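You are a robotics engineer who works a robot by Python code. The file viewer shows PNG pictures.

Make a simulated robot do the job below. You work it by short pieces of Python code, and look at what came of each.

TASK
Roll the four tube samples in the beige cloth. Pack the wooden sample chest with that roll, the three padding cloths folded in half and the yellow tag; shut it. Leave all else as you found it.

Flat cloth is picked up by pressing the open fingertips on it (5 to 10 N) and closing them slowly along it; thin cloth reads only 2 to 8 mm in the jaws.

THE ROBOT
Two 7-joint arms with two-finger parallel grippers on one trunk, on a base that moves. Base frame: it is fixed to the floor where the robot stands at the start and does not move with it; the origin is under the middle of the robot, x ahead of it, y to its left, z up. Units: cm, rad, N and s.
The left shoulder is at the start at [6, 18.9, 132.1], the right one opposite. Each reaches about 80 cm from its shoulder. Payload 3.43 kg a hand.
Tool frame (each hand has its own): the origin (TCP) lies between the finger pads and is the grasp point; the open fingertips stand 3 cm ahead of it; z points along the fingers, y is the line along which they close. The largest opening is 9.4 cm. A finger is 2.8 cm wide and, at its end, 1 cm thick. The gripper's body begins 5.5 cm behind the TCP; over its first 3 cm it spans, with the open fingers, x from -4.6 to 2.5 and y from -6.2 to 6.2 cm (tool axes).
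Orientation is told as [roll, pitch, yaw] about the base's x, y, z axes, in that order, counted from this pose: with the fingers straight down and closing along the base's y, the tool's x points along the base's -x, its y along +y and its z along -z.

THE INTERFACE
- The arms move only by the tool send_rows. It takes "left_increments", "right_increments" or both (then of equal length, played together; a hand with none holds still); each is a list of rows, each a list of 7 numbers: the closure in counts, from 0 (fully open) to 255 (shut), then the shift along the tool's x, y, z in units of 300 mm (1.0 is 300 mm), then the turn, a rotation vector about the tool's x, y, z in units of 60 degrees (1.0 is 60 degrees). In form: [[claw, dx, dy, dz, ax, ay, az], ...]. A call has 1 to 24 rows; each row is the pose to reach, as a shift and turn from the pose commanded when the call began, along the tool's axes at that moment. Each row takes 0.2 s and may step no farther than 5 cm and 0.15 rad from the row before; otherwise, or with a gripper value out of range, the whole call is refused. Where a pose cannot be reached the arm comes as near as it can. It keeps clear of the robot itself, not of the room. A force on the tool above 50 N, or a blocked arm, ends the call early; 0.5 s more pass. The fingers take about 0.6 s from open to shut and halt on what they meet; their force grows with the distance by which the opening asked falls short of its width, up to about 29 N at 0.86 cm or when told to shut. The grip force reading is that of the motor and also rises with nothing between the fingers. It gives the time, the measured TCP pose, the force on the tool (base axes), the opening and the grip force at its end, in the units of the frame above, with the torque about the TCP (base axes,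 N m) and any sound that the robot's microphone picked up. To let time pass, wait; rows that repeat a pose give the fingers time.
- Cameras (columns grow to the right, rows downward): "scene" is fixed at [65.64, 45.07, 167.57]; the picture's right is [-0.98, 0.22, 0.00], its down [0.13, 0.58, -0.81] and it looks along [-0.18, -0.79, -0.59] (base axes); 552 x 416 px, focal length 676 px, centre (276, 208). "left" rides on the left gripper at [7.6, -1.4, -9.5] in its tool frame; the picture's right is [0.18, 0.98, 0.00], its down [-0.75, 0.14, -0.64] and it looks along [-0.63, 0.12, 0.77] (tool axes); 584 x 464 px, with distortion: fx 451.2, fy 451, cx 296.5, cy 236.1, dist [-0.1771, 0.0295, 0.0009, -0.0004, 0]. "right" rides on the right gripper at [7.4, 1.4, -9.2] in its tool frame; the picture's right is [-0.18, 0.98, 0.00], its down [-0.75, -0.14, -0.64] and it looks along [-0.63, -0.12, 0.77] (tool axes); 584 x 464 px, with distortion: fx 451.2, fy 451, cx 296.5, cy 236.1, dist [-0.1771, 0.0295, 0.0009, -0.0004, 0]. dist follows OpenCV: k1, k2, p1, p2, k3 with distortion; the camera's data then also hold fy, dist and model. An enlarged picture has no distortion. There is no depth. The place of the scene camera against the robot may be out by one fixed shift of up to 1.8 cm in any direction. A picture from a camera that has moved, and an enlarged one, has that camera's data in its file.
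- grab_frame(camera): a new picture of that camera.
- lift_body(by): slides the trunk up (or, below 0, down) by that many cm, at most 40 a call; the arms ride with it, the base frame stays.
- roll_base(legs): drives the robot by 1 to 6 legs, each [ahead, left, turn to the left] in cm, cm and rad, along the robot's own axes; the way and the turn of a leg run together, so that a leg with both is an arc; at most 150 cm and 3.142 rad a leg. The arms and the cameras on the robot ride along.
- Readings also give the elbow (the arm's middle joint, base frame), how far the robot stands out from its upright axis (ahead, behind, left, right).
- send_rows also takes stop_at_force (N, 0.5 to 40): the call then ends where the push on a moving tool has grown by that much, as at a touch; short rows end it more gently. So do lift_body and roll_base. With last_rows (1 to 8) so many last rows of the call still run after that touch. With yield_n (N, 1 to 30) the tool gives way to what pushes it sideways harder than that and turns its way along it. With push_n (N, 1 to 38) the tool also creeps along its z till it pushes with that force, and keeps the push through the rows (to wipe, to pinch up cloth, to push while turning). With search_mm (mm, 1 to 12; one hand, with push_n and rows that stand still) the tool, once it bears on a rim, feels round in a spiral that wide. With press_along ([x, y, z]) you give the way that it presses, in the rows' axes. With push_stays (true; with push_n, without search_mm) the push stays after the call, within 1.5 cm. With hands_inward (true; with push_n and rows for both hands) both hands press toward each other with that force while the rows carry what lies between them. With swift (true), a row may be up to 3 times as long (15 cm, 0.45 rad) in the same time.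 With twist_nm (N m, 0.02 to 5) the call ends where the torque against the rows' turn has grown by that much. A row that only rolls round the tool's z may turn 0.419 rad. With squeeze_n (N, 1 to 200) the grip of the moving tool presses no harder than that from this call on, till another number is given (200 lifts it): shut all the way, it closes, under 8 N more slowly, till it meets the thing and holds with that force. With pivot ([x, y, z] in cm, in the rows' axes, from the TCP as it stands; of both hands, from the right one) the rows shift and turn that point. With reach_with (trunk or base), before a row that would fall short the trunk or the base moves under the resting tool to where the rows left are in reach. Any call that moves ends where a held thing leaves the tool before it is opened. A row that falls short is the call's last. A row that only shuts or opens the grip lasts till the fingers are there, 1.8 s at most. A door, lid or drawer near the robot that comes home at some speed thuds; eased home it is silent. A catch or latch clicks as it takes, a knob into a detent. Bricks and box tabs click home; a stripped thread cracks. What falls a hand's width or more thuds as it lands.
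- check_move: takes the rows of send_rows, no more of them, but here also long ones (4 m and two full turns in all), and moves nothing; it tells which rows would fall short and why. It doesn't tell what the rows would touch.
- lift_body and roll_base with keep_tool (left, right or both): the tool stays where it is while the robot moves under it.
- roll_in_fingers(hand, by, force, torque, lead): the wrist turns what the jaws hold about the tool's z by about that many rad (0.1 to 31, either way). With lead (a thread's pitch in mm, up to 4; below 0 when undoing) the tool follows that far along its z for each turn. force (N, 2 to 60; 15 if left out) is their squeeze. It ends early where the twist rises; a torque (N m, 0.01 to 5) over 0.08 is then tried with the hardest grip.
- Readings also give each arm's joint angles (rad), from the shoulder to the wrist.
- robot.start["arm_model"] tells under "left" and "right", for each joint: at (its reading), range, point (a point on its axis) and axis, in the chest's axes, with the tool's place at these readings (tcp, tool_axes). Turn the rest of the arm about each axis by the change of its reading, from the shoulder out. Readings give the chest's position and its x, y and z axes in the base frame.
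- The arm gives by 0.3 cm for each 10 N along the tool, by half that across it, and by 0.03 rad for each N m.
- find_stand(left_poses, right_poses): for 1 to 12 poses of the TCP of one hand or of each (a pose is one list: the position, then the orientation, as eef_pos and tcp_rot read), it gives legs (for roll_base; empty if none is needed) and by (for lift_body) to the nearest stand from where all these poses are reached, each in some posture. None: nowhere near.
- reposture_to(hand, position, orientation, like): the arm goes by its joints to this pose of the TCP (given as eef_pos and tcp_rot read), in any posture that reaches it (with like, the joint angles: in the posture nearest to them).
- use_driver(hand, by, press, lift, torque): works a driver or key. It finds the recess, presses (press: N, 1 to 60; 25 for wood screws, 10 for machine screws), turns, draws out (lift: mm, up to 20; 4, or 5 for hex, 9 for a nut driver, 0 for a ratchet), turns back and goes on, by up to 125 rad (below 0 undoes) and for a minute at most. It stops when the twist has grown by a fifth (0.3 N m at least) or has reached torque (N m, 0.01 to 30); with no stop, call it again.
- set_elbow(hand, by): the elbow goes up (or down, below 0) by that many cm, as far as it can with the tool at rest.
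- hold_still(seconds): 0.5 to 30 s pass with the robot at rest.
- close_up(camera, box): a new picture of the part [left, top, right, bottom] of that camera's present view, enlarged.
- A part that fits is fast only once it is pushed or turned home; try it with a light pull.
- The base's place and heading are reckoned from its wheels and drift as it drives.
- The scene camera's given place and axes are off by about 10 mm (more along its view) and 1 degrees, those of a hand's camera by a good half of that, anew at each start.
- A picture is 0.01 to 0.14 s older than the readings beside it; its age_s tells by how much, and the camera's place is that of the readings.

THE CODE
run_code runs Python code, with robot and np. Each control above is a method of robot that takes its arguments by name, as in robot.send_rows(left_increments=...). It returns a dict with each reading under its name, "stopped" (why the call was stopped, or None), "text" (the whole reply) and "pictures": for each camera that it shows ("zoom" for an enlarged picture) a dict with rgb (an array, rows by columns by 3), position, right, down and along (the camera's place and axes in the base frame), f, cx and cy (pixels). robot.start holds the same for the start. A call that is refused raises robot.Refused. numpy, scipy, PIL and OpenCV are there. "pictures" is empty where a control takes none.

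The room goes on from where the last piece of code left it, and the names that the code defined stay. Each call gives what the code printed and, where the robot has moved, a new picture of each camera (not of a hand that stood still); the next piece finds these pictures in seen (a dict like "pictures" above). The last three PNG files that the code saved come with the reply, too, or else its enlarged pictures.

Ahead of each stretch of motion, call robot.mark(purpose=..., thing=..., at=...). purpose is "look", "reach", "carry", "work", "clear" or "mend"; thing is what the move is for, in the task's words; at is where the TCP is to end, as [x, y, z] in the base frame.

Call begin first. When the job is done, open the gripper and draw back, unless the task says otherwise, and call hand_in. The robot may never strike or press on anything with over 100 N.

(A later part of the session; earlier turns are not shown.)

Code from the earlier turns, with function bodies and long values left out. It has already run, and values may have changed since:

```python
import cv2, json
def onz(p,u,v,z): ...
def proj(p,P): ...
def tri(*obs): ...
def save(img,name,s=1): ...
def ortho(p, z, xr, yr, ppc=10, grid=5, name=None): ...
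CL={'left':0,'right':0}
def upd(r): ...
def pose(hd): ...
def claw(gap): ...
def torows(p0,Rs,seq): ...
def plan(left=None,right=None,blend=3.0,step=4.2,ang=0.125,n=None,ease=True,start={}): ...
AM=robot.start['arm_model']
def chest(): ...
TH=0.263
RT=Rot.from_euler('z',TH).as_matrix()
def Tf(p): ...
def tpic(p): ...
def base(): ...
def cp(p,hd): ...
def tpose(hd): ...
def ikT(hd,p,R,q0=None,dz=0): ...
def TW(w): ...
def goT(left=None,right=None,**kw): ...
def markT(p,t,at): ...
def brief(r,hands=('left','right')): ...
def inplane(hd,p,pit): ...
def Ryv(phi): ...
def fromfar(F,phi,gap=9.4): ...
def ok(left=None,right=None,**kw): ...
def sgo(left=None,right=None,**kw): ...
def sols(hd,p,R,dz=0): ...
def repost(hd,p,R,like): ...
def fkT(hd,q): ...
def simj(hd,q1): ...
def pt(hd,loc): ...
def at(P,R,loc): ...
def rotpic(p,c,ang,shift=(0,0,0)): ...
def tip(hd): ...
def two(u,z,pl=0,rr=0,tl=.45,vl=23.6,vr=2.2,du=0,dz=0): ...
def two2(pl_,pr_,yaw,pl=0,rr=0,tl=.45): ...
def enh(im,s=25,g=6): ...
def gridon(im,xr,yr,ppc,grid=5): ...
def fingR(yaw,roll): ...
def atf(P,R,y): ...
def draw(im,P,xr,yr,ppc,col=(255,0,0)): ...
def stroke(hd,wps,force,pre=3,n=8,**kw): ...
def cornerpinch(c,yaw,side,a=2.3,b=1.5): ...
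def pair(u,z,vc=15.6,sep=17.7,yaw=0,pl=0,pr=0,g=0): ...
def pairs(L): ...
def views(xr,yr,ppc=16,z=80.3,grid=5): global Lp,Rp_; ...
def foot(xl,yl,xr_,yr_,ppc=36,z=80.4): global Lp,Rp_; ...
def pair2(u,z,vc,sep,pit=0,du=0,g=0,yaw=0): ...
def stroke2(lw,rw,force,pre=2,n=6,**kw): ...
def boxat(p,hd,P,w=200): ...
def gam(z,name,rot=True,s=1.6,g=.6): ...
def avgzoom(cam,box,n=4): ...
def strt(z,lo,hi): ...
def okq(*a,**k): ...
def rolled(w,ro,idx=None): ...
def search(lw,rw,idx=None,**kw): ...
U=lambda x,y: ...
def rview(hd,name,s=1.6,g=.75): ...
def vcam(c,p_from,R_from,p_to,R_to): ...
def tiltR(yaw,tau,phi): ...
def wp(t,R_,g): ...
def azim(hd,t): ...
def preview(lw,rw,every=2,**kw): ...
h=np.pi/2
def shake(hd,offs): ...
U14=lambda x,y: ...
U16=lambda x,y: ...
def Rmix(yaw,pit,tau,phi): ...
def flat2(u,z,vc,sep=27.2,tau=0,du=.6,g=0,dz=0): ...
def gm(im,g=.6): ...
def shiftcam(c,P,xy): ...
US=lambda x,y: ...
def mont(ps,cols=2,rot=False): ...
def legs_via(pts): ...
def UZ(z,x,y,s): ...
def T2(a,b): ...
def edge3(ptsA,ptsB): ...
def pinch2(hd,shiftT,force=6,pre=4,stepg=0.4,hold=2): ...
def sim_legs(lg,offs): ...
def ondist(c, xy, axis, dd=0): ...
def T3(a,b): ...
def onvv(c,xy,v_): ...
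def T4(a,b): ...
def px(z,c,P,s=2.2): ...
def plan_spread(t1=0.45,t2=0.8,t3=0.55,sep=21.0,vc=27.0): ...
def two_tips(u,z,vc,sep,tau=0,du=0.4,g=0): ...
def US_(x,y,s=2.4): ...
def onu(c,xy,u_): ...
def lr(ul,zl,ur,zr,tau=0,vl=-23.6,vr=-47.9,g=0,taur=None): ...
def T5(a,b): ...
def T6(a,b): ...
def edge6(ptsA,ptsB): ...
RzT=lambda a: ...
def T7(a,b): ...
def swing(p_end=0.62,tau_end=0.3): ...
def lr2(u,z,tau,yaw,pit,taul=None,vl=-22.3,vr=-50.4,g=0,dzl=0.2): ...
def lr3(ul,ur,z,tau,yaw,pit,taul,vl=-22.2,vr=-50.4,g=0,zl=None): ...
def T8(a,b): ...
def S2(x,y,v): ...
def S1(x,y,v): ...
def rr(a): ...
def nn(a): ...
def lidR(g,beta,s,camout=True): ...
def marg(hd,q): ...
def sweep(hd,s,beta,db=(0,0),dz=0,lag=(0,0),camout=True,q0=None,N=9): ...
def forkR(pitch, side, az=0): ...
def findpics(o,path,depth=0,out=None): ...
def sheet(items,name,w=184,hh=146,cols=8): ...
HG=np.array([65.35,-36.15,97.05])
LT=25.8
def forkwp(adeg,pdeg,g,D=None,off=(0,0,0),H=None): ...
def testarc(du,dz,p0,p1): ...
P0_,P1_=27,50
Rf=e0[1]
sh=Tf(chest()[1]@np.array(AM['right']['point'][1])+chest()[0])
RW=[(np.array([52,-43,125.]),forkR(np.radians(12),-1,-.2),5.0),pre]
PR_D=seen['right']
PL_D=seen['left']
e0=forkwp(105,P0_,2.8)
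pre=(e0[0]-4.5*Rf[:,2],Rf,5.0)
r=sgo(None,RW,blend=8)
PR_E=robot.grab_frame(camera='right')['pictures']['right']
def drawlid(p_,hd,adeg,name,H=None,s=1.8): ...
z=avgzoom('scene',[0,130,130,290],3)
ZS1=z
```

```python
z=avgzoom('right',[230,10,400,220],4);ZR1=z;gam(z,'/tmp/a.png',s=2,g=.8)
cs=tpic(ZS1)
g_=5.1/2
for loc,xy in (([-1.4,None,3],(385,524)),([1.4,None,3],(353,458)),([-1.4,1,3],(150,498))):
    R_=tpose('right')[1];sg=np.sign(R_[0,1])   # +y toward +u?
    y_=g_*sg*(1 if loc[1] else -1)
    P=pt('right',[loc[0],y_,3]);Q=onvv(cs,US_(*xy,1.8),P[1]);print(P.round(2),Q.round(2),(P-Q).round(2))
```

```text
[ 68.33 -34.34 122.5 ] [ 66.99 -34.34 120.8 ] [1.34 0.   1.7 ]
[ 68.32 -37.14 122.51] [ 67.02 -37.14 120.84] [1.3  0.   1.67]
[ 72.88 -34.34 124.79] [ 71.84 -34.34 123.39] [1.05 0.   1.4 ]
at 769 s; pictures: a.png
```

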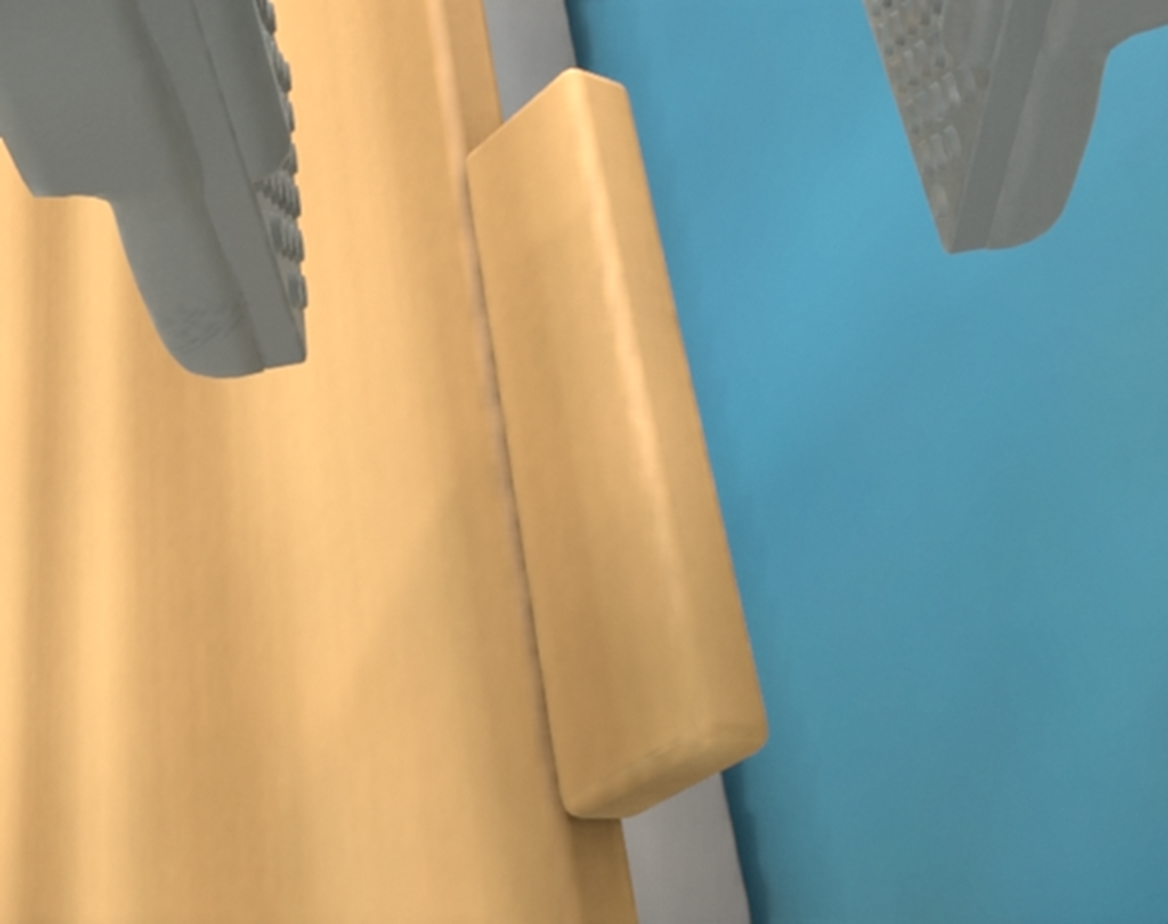

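```python
cs2=dict(cs);cs2['position']=np.array(cs['position'])+[1.22,0,1.58]
cr=cp(ZR1,'right')
for nm,(sx,rx) in {'left top inner':((246,640),(572,65)),'left top outer':((213,657),(628,86)),'left base inner':((286,704),(466,157)),'right top inner':((183,473),(700,735)),'right top outer':((152,487),(770,742))}.items():
    X,e=tri((cs2,*US_(*sx,1.8)),(cr,*UZ(ZR1,*rx,2)));print(nm,X.round(2),e,'r',np.hypot(X[0]-HG[0],X[2]-HG[2]).round(2),'ang',np.degrees(np.arctan2(X[2]-HG[2],HG[0]-X[0])).round(1))
c=cp(PR_E,'right')
print('pin',[onz(c,*xy,97).round(2) for xy in ((517,108),(514,149))],'rim corner',onz(c,513,186,97).round(2))
print('fingertip check',[onvv(cr,UZ(ZR1,*xy,2),-37.14).round(2) for xy in ((306,361),(948,254))])
```

```text
left top inner [ 71.79 -32.72 121.48] [0.18, 0.18] r 25.26 ang 104.8
left top outer [ 72.57 -32.72 121.27] [0.19, 0.19] r 25.27 ang 106.6
left base inner [ 71.35 -32.57 119.47] [0.13, 0.13] r 23.21 ang 105.0
right top inner [ 71.75 -39.62 121.48] [0.16, 0.16] r 25.25 ang 104.7
right top outer [ 72.52 -39.64 121.3 ] [0.16, 0.16] r 25.29 ang 106.5
pin [array([ 64.91, -26.01,  97.  ]), array([ 64.82, -21.94,  97.  ])] rim corner [ 64.52 -17.89  97.  ]
fingertip check [array([ 67.97, -37.14, 122.79]), array([ 72.56, -37.14, 125.07])]
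at 769 s; pictures: none, as the robot has not moved
```

```python
HG=np.array([65.15,-35.8,96.85]);LT=25.4
def pit(a): return float(np.interp(a,[0,85,105],[P1_,P0_,P0_]))
e0=forkwp(105.2,P0_,2.7)
RW=[(e0[0],e0[1],4.6),forkwp(102,P0_,3.4),forkwp(97,P0_,2.7)]
markT('work','the lid of the wooden sample chest',RW[-1][0])
print(okq(None,RW))
r=goT(None,RW,step=1.0,blend=.8,stop_at_force=6)
PR_F=robot.grab_frame(camera='right')['pictures']['right']
z=avgzoom('scene',[0,150,160,310],3);gam(z,'/tmp/b.png',rot=False,s=1.8,g=.8)
```

```text
True
t 772.8 stopped: None
  right T [ 67.75 -35.89 122.55] [-0.478 -0.004  1.576] F [0.5 0.2 1.5] gap 2.82 g 0.6 q [ 0.    0.83  0.12  1.08  0.01  0.62 -1.58]
   ['stops so far: 2']
at 773 s; pictures: scene, right, b.png
```

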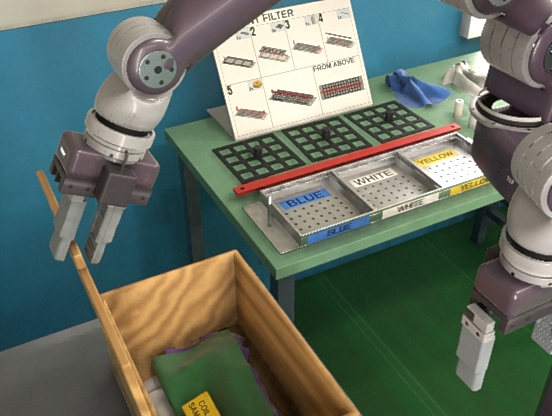

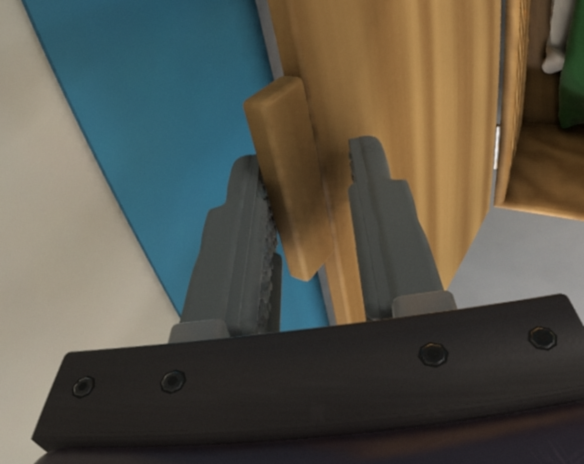

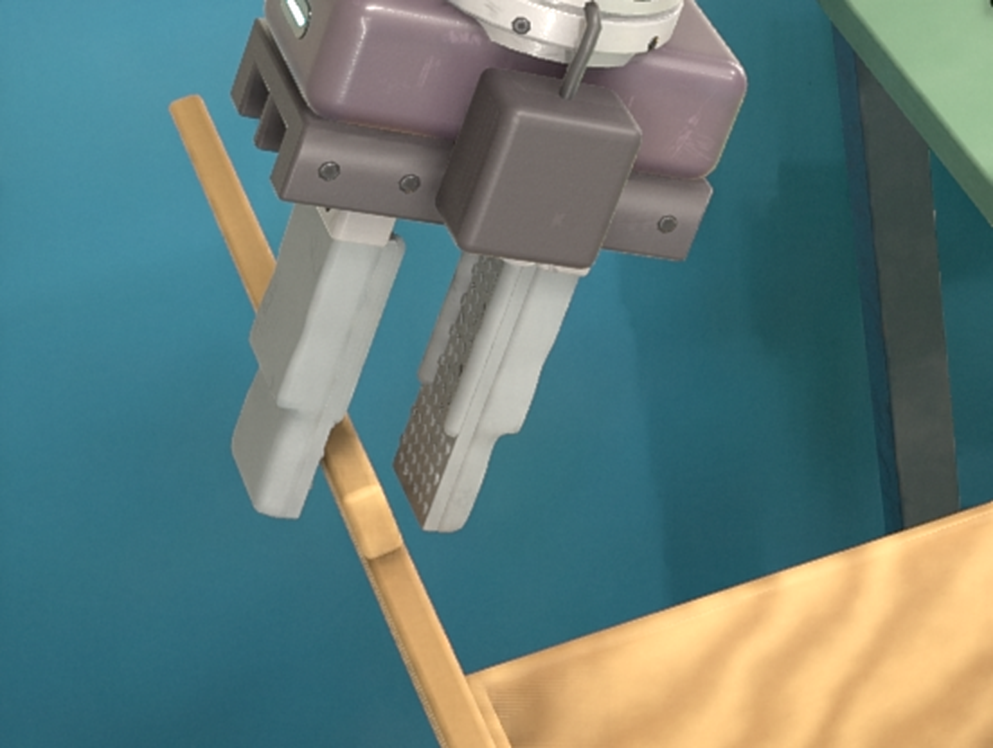

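```python
def DD(a):
    de=pit(a)-(90-a);return float(np.interp(de,[-30,0,34],[2.3,2.3,2.85]))
RW=[forkwp(a,pit(a),2.7,DD(a)) for a in np.linspace(92,13,17)]
preview(None,RW,every=3,blend=.8,step=2.6)
markT('work','the lid of the wooden sample chest',RW[-1][0])
r=sgo(None,RW,blend=.8,step=2.6)
PR_G=robot.grab_frame(camera='right')['pictures']['right']
drawlid(PR_G,'right',13,'/tmp/a.png',H=np.array([65.35,-36,96.9]))
z=avgzoom('scene',[230,260,380,390],3);gam(z,'/tmp/b.png',rot=False,s=1.8,g=.8)
```

```text
0 d 46.3 sep 31.4 [-0.27  0.18  0.35  2.18  0.    0.43 -1.3 ] [ 0.    0.78  0.15  1.14  0.01  0.59 -1.58]
3 d 41.4 sep 32.1 [-0.27  0.18  0.35  2.18  0.    0.43 -1.3 ] [ 0.    0.5   0.3   1.51  0.    0.33 -1.57]
6 d 36.8 sep 30.8 [-0.27  0.18  0.35  2.18  0.    0.43 -1.3 ] [ 0.    0.29  0.46  1.83  0.   -0.02 -1.57]
9 d 33.8 sep 30.1 [-0.27  0.18  0.35  2.18  0.    0.43 -1.3 ] [ 0.    0.22  0.64  2.02  0.   -0.41 -1.57]
12 d 32.9 sep 30.1 [-0.27  0.18  0.35  2.18  0.    0.43 -1.3 ] [ 0.    0.31  0.85  2.03  0.   -0.81 -1.57]
15 d 33.7 sep 30.2 [-0.27  0.18  0.35  2.18  0.    0.43 -1.3 ] [ 0.    0.48  1.    1.91  0.   -1.06 -1.57]
ok True
t 776.4 stopped: None
  right T [ 40.66 -35.74 104.  ] [-0.808  0.004  1.573] F [-0.6  0.3 -0.8] gap 2.86 g 1.3 q [-0.01  0.5   0.96  1.94  0.01 -1.07 -1.57]
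   ['stops so far: 2']
at 776 s; pictures: scene, right, a.png, b.png
```

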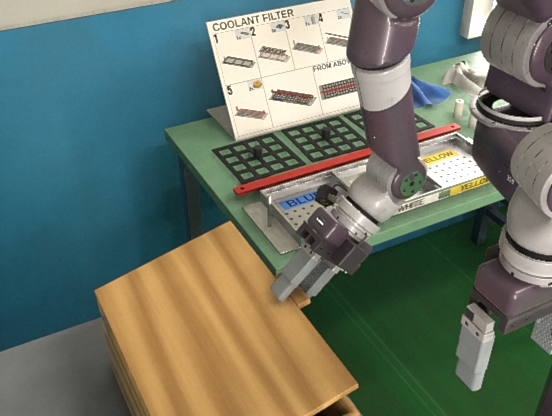

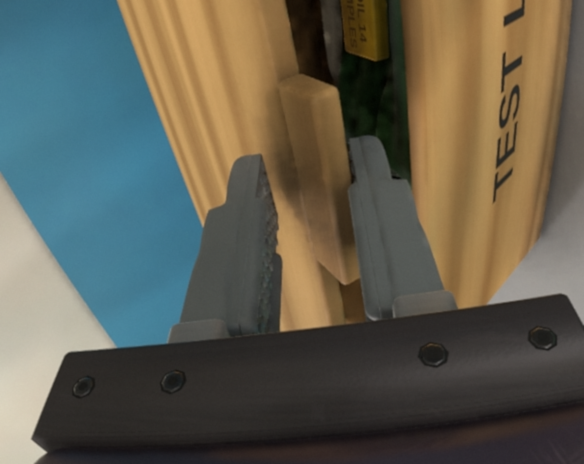

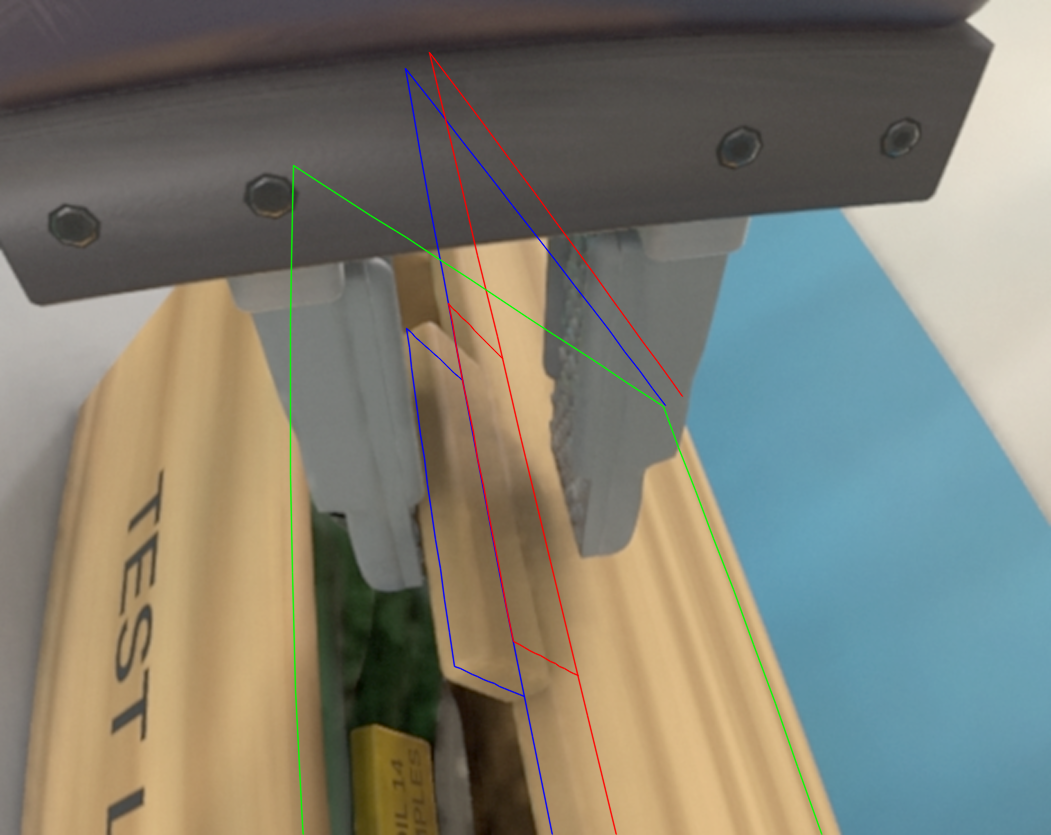

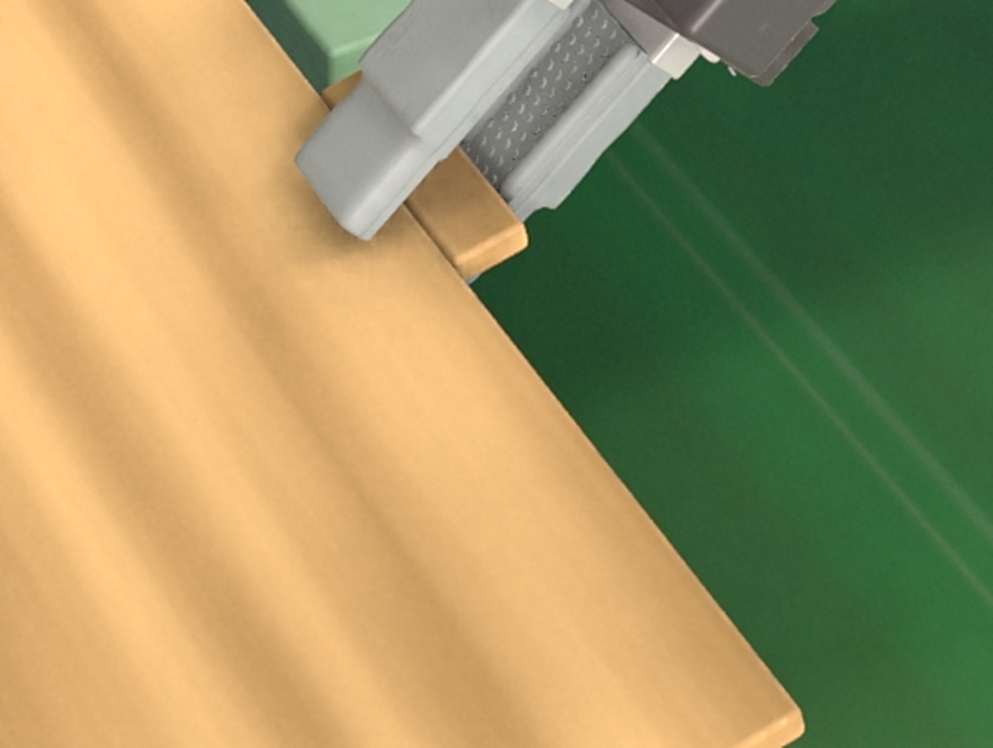

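```python
z=avgzoom('right',[250,50,450,310],4);ZR2=z;gam(z,'/tmp/a.png',s=2,g=.7)
c=cp(PR_G,'right');s=1.8
U=lambda x,y: UZ(PR_G,x,y,s)
R_=tpose('right')[1];sg=np.sign(R_[0,1])
Pf=pt('right',[1.4,-1.43*sg,3]);Pb=pt('right',[1.4,1.43*sg,3])
Qf=onvv(c,U(421,586),Pf[1]);Qb=onvv(c,U(581,557),Pb[1]);print(Pf.round(2),Qf.round(2),Pb.round(2),Qb.round(2))
off=((Pf-Qf)+(Pb-Qb))/2;c3=dict(c);c3['position']=np.array(c['position'])+off;print('off',off.round(2))
for v_,xy in ((-32.7,(406,331)),(-39.6,(444,680))):
    X=onvv(c3,U(*xy),v_);print('tab lower corner',X.round(2),'depth',((Pf-X)@R_[:,2]).round(2),'off pad',((X-Pf)@R_[:,1]*sg).round(2))
print('tab base',onvv(c3,U(514,705),-39.6).round(2))
for zz in (96.5,97,97.5): print(zz,'rim inner edge',[onz(c3,*U(*xy),zz).round(2) for xy in ((312,520),(320,690),(331,830))])
for zz in (79.7,80,80.3): print(zz,'foot',[onz(c3,*U(*xy),zz).round(2) for xy in ((83,405),(45,600),(23,830))])
```

```text
[ 41.84 -37.15 100.9 ] [ 41.45 -37.15 100.98] [ 43.82 -37.14 102.97] [ 43.42 -37.14 103.18]
off [ 0.4   0.   -0.15]
tab lower corner [ 40.61 -32.7  102.53] depth 2.02 off pad 0.35
tab lower corner [ 40.9  -39.6  102.02] depth 1.45 off pad 0.15
tab base [ 42.78 -39.6  101.68]
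96.5 rim inner edge [array([ 42.64, -32.96,  96.5 ]), array([ 42.66, -37.35,  96.5 ]), array([ 42.7 , -40.32,  96.5 ])]
97 rim inner edge [array([ 42.28, -33.37,  97.  ]), array([ 42.29, -37.6 ,  97.  ]), array([ 42.34, -40.46,  97.  ])]
97.5 rim inner edge [array([ 41.92, -33.78,  97.5 ]), array([ 41.93, -37.86,  97.5 ]), array([ 41.97, -40.61,  97.5 ])]
79.7 foot [array([ 41.57, -17.35,  79.7 ]), array([ 41.51, -27.72,  79.7 ]), array([ 41.77, -36.7 ,  79.7 ])]
80 foot [array([ 41.48, -17.62,  80.  ]), array([ 41.43, -27.88,  80.  ]), array([ 41.68, -36.77,  80.  ])]
80.3 foot [array([ 41.4 , -17.88,  80.3 ]), array([ 41.34, -28.04,  80.3 ]), array([ 41.59, -36.84,  80.3 ])]
at 776 s; pictures: a.png
```

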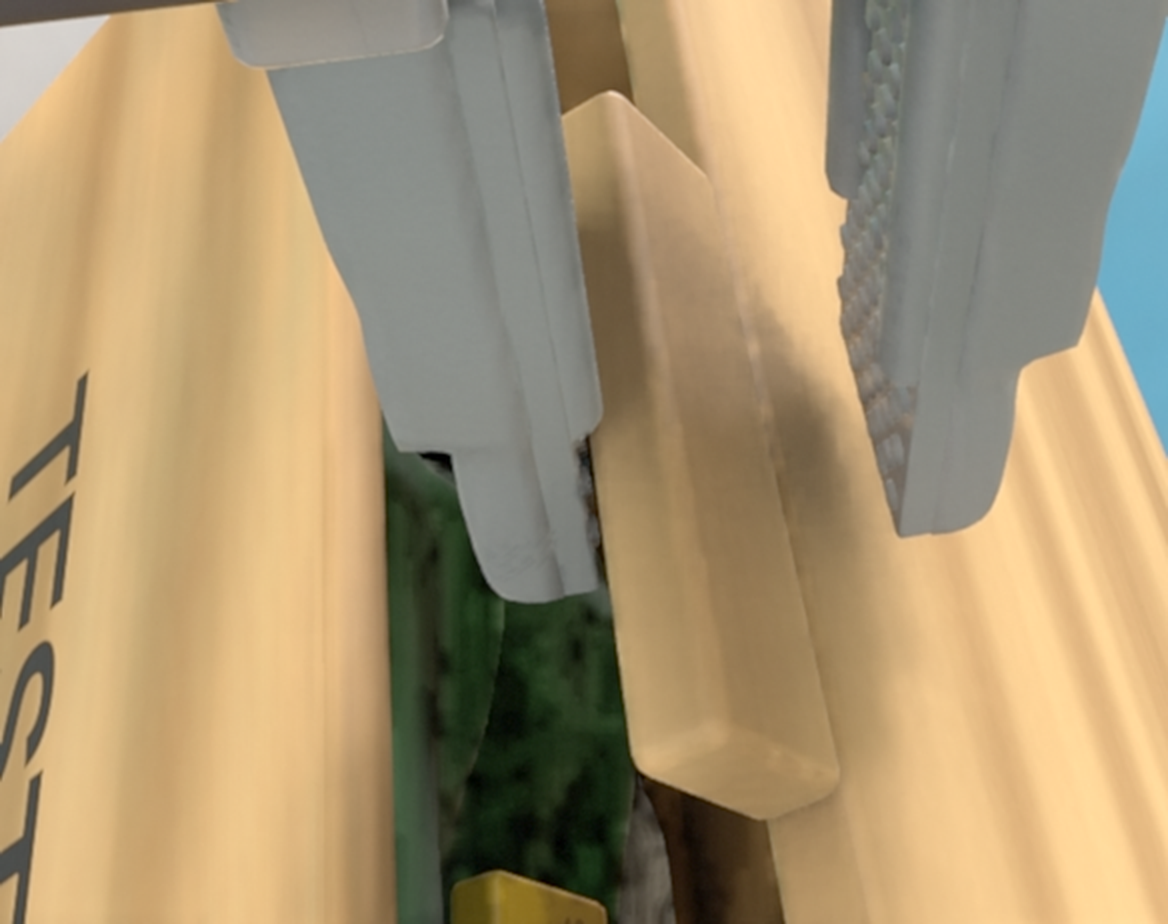

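```python
def Fwp(u_,z_,pdeg,g):
    p=np.radians(pdeg);return wp(np.array([u_,-35.8,z_])+1.43*np.array([np.cos(p),0,np.sin(p)]),forkR(p,-1),g)
RW=[Fwp(41.3,98.8,48,2.7),Fwp(41.0,97.2,49,2.7),Fwp(41.0,94.7,49,2.7)]
markT('work','the lid of the wooden sample chest',RW[-1][0]+[0,0,.7])
print(okq(None,RW))
r=goT(None,RW,step=.42,blend=.6,stop_at_force=5)
print(r['text'][-400:])
R_=tpose('right')[1];print('lower tip',pt('right',[0,-1.43*sg,3]).round(2),'upper tip',pt('right',[0,1.43*sg,3]).round(2))
z=avgzoom('right',[250,50,450,310],4);ZR3=z;gam(z,'/tmp/a.png',s=1.8,g=.7)
z=avgzoom('scene',[230,286,380,416],3);gam(z,'/tmp/b.png',rot=False,s=1.8,g=.8)
```

```text
True
t 780.2 stopped: stopped in row 16 (right hand): the force on the tool changed by as much as was asked; the commanded pose now lies on the row's line, as far along as the tool got
  right T [ 39.66 -35.71  98.71] [-0.859 -0.002  1.566] F [-2.8  1.3 -0.2] gap 2.82 g 3.1 q [-0.01  0.71  1.06  1.75  0.01 -1.24 -1.56]
   ['stops so far: 2', "stopped in row 16 (right hand): the force on the tool changed by as much as was asked; the commanded pose now lies on the row's line, as far along as the tool got"]
[-90.3, 8.7]
robot x, y, heading: [3.85, -16.66, 0.259]
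stands out: [44.0, 26.0, 27.0, 29.0]
chest position: [4.12, -16.49, 133.04]
chest axes: [[0.9654, 0.2609, -0.0008], [-0.2609, 0.9654, 0.0001], [0.0008, 0.0001, 1.0]]
stops so far: 2
stopped in row 16 (right hand): the force on the tool changed by as much as was asked; the commanded pose now lies on the row's line, as far along as the tool got
lower tip [ 41.   -35.71  95.67] upper tip [ 42.87 -35.72  97.83]
at 780 s; pictures: scene, right, a.png, b.png
```

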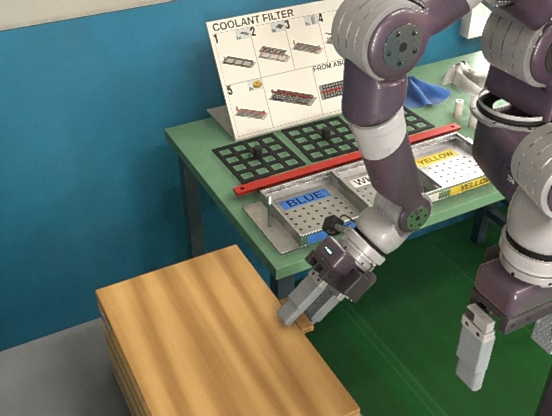

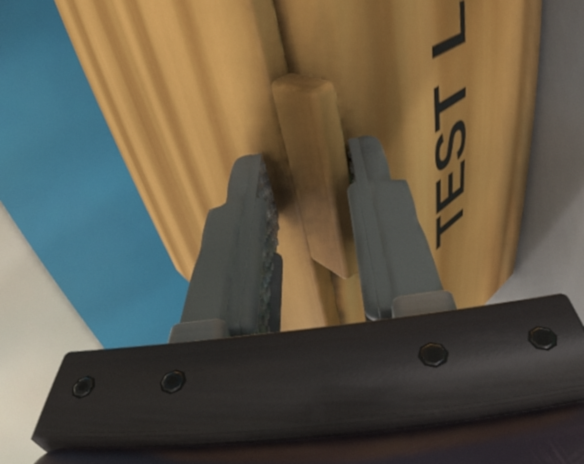

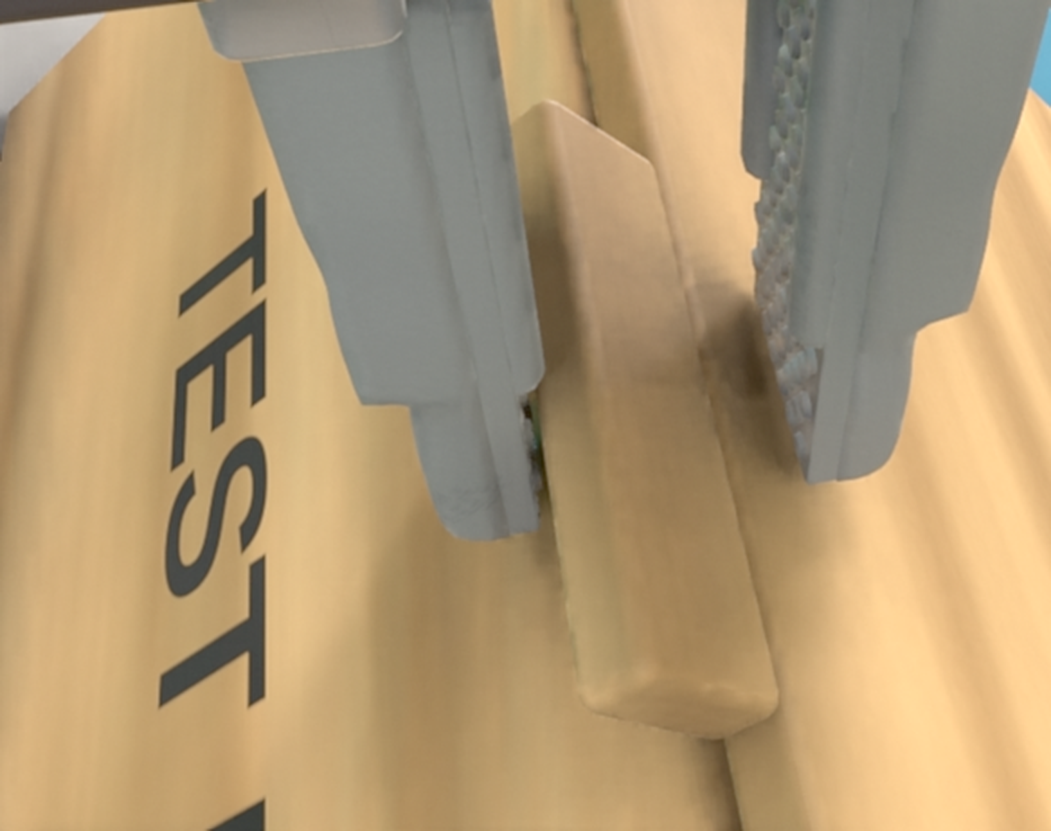

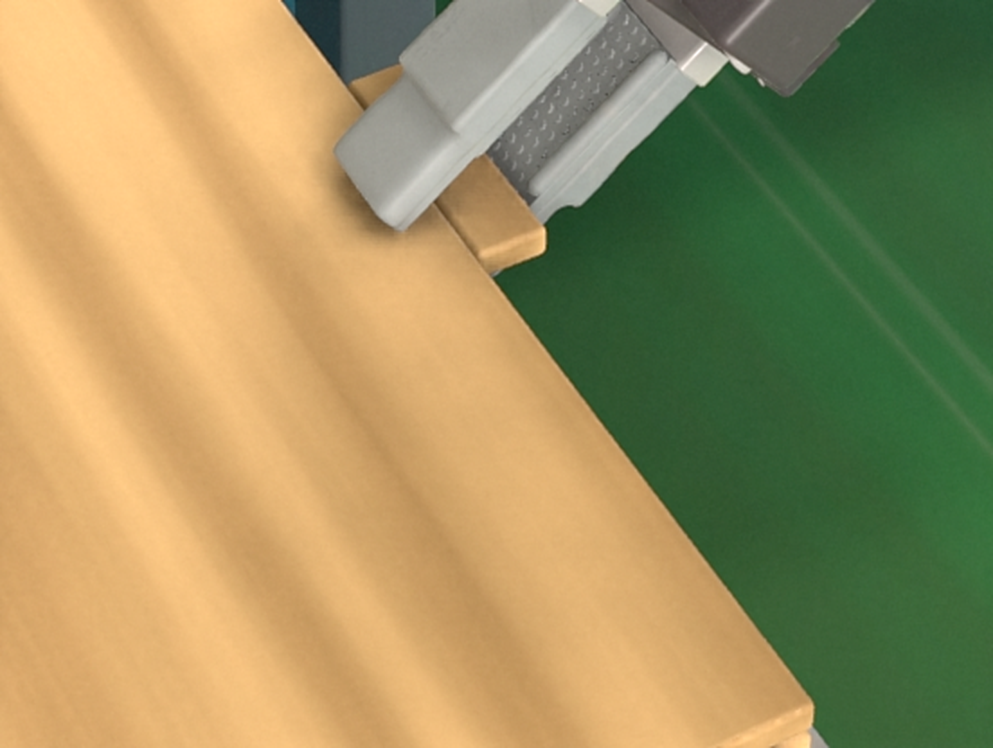

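```python
z=avgzoom('left',[280,140,440,390],4);gam(z,'/tmp/a.png',s=1.8,g=.8)
z=avgzoom('scene',[300,370,380,416],4);gam(z,'/tmp/b.png',rot=False,s=1.6,g=.8)
z=avgzoom('right',[240,0,350,100],4);gam(z,'/tmp/c.png',s=1.5,g=.7)
```

```text
at 780 s; pictures: a.png, b.png, c.png
```

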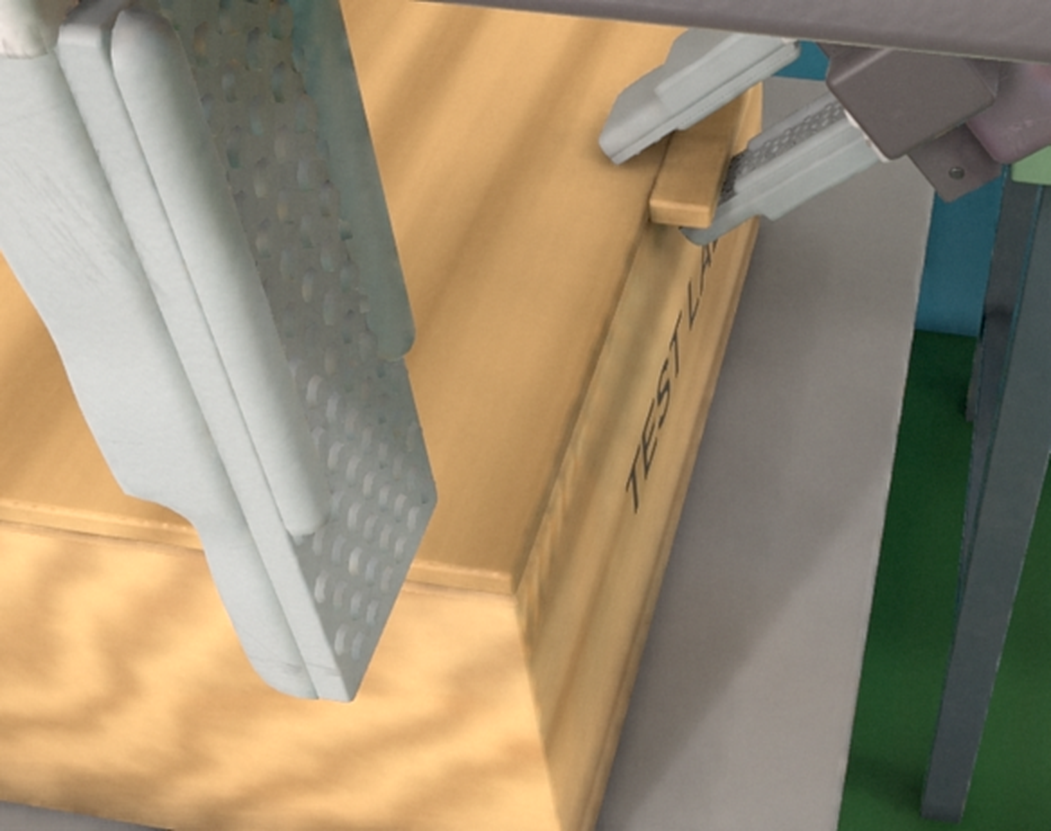

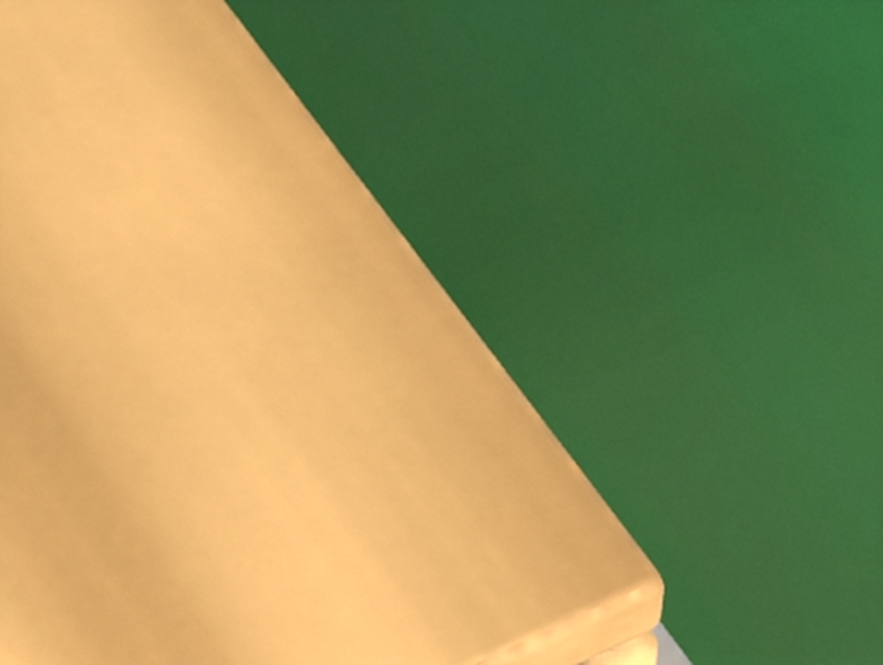

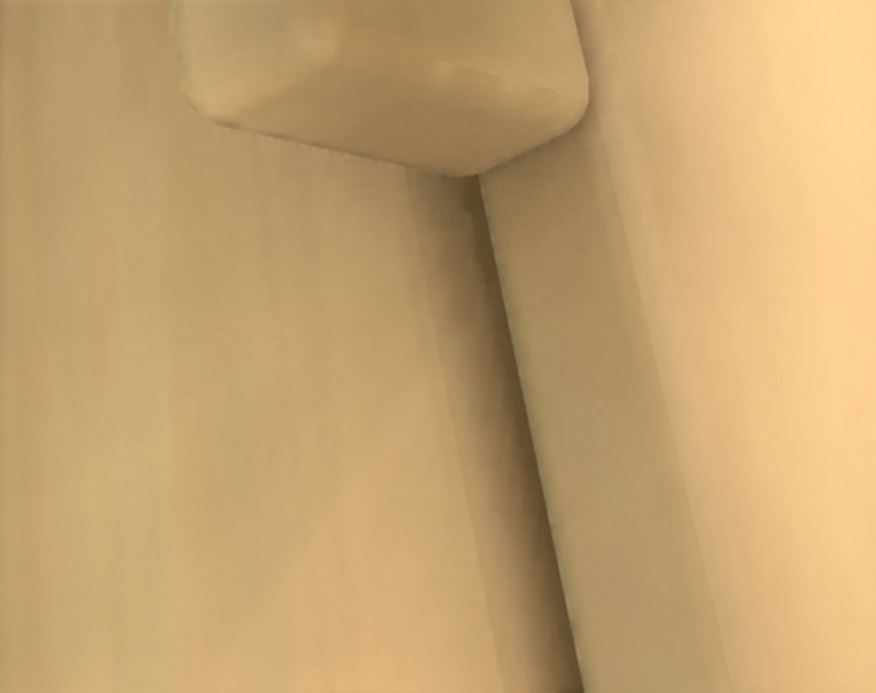

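```python
p_,R_=tpose('right');zf=R_[:,2]
RW1=[(p_+[-.25,0,0],R_,3.3),(p_+[-.45,0,.1],R_,4.0)]
RW2=[(p_+[-.45,0,.1]-3.6*zf,forkR(np.radians(46),-1),5.5),wp([34.5,-35.8,105],forkR(np.radians(32),-1),8),wp([33,-35.8,113],forkR(np.radians(20),-1),9.4)]
markT('clear','the lid of the wooden sample chest',RW2[-1][0])
pl=plan(None,TW(RW1+RW2),blend=1.0,step=1.4)
print(len(pl['right'][2]));
for P,R1,C in pl['right'][2]: print(Tf(P).round(2),round(9.4*(1-C/255),1))
print(okq(None,RW1+RW2,blend=1.0,step=1.4))
```

```text
16
[ 39.07 -35.71  98.99] 4.1
[ 38.17 -35.71  99.7 ] 4.6
[ 37.15 -35.7  100.59] 5.1
[ 36.27 -35.71 101.58] 5.7
[ 35.58 -35.73 102.78] 6.1
[ 34.92 -35.74 103.95] 6.6
[ 34.26 -35.76 105.13] 7.1
[ 33.59 -35.78 106.34] 7.5
[ 33.   -35.8  107.54] 8.0
[ 32.76 -35.8  108.85] 8.2
[ 32.61 -35.8  110.23] 8.5
[ 32.46 -35.8  111.57] 8.7
[ 32.3  -35.8  112.91] 8.9
[ 32.15 -35.8  114.25] 9.1
[ 32.04 -35.8  115.26] 9.3
[ 31.97 -35.8  115.82] 9.4
True
at 780 s; pictures: scene
```

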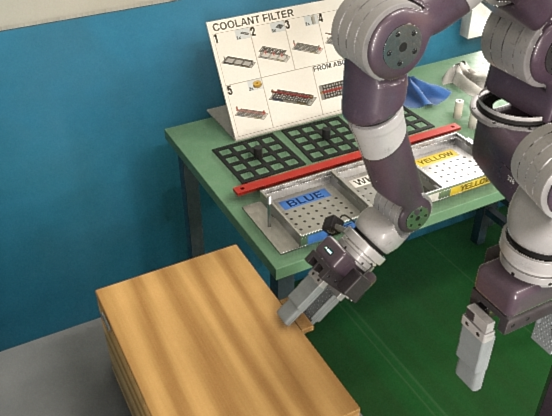

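```python
pw,Rw=pose('right')
first=[(RT@(p_+np.array(d)),Rw,claw(g)) for d,g in (([-.12,0,-.05],3.1),([-.28,0,-.08],3.4),([-.5,0,0],3.9))]
cl0=CL['right'];CL['right']=claw(3.9)
pl=plan(None,TW(RW2),blend=1.5,step=2.4,start={'right':(first[-1][0],Rw)})
CL['right']=cl0
seq=first+pl['right'][2]
print(robot.check_move(right_increments=torows(pw,Rw,seq))['text'])
r=upd(robot.send_rows(right_increments=torows(pw,Rw,seq)));CL['right']=claw(9.4);brief(r);print(r['text'][-200:])
z=avgzoom('left',[270,100,584,390],4);gam(z,'/tmp/a.png',s=1.8,g=.8)
z=avgzoom('scene',[70,220,380,416],4);gam(z,'/tmp/b.png',rot=False,s=1.8,g=.8)
rview('right','/tmp/c.png')
```

```text
every row is in reach
t 783.9 stopped: None
  left T [ 33.11  -5.84 116.88] [ 0.    -0.003 -1.57 ] F [-0.1  0.4  0.6] gap 9.21 g 0.1 q [-0.27  0.18  0.35  2.17  0.01  0.43 -1.3 ]
  right T [ 32.17 -35.88 115.79] [-0.342 -0.002  1.575] F [-0.7 -0.1  1. ] gap 9.25 g 0.0 q [ 0.   -0.02  0.55  2.41 -0.03 -0.14 -1.55]
   ['stops so far: 2']
.86, -16.66, 0.259]
stands out: [40.0, 26.0, 27.0, 29.0]
chest position: [4.16, -16.49, 133.04]
chest axes: [[0.9654, 0.2608, -0.001], [-0.2608, 0.9654, 0.0002], [0.0011, 0.0001, 1.0]]
stops so far: 2
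at 784 s; pictures: scene, right, a.png, b.png, c.png
```

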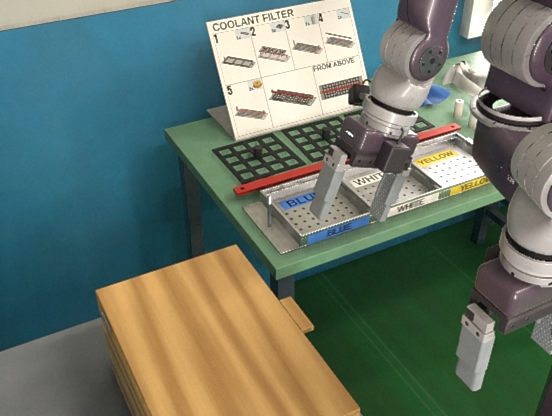

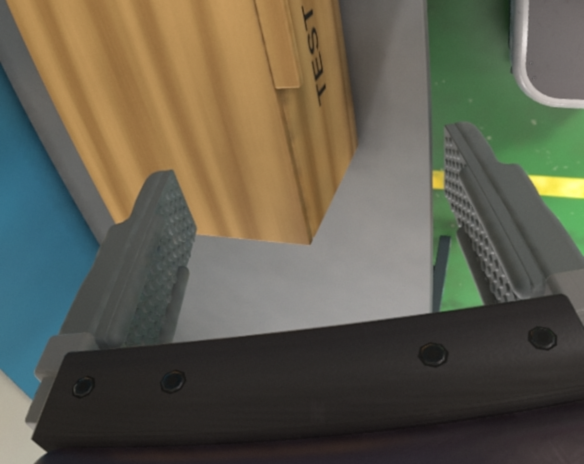

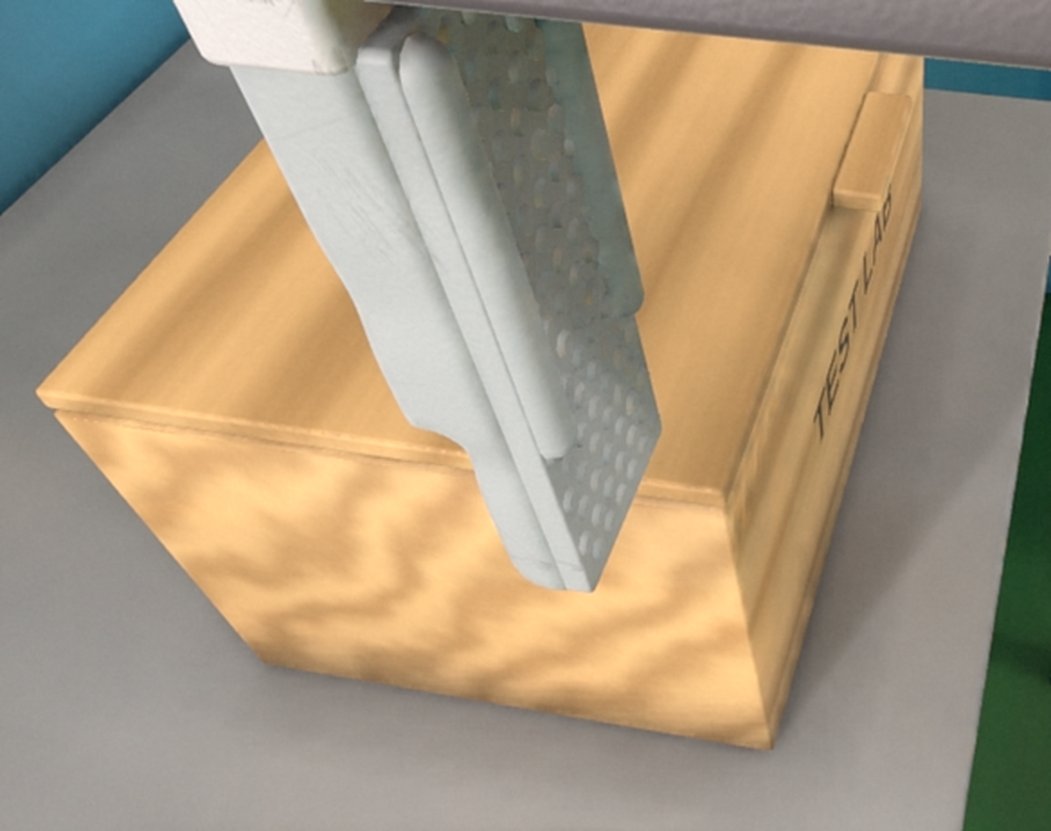

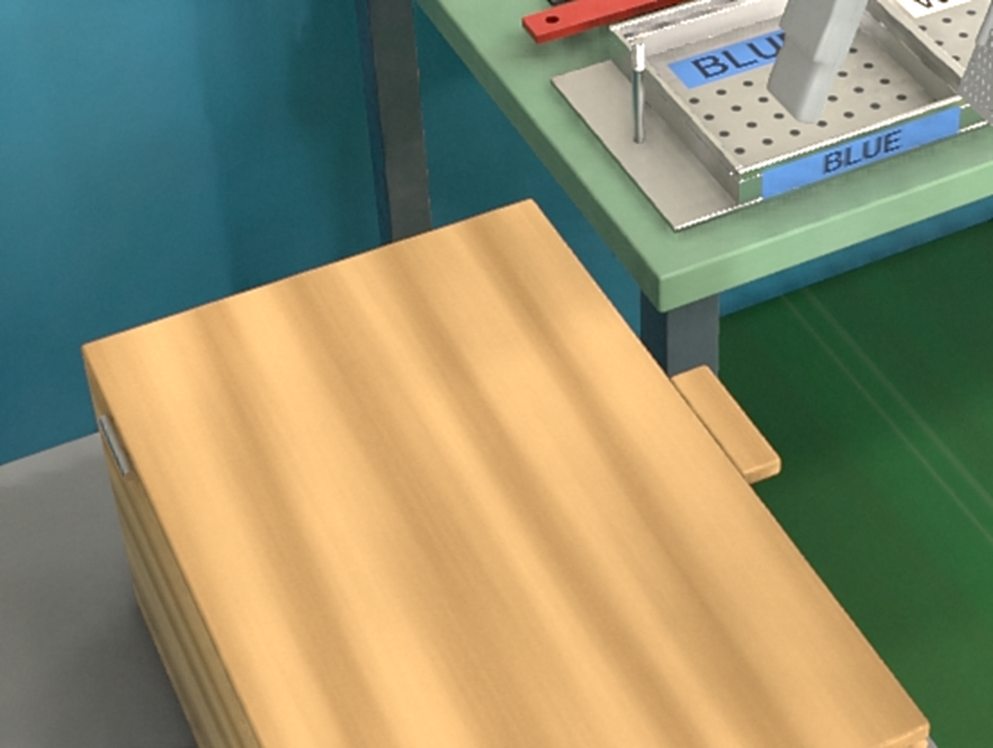

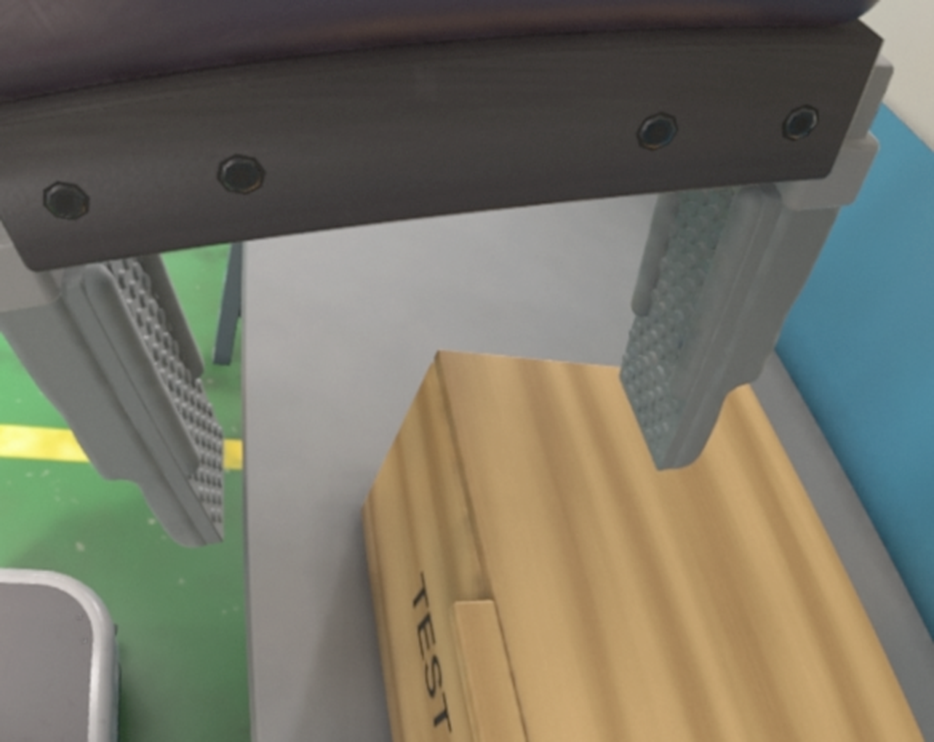

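Request:
hand_in()

```text
Handed in.
```

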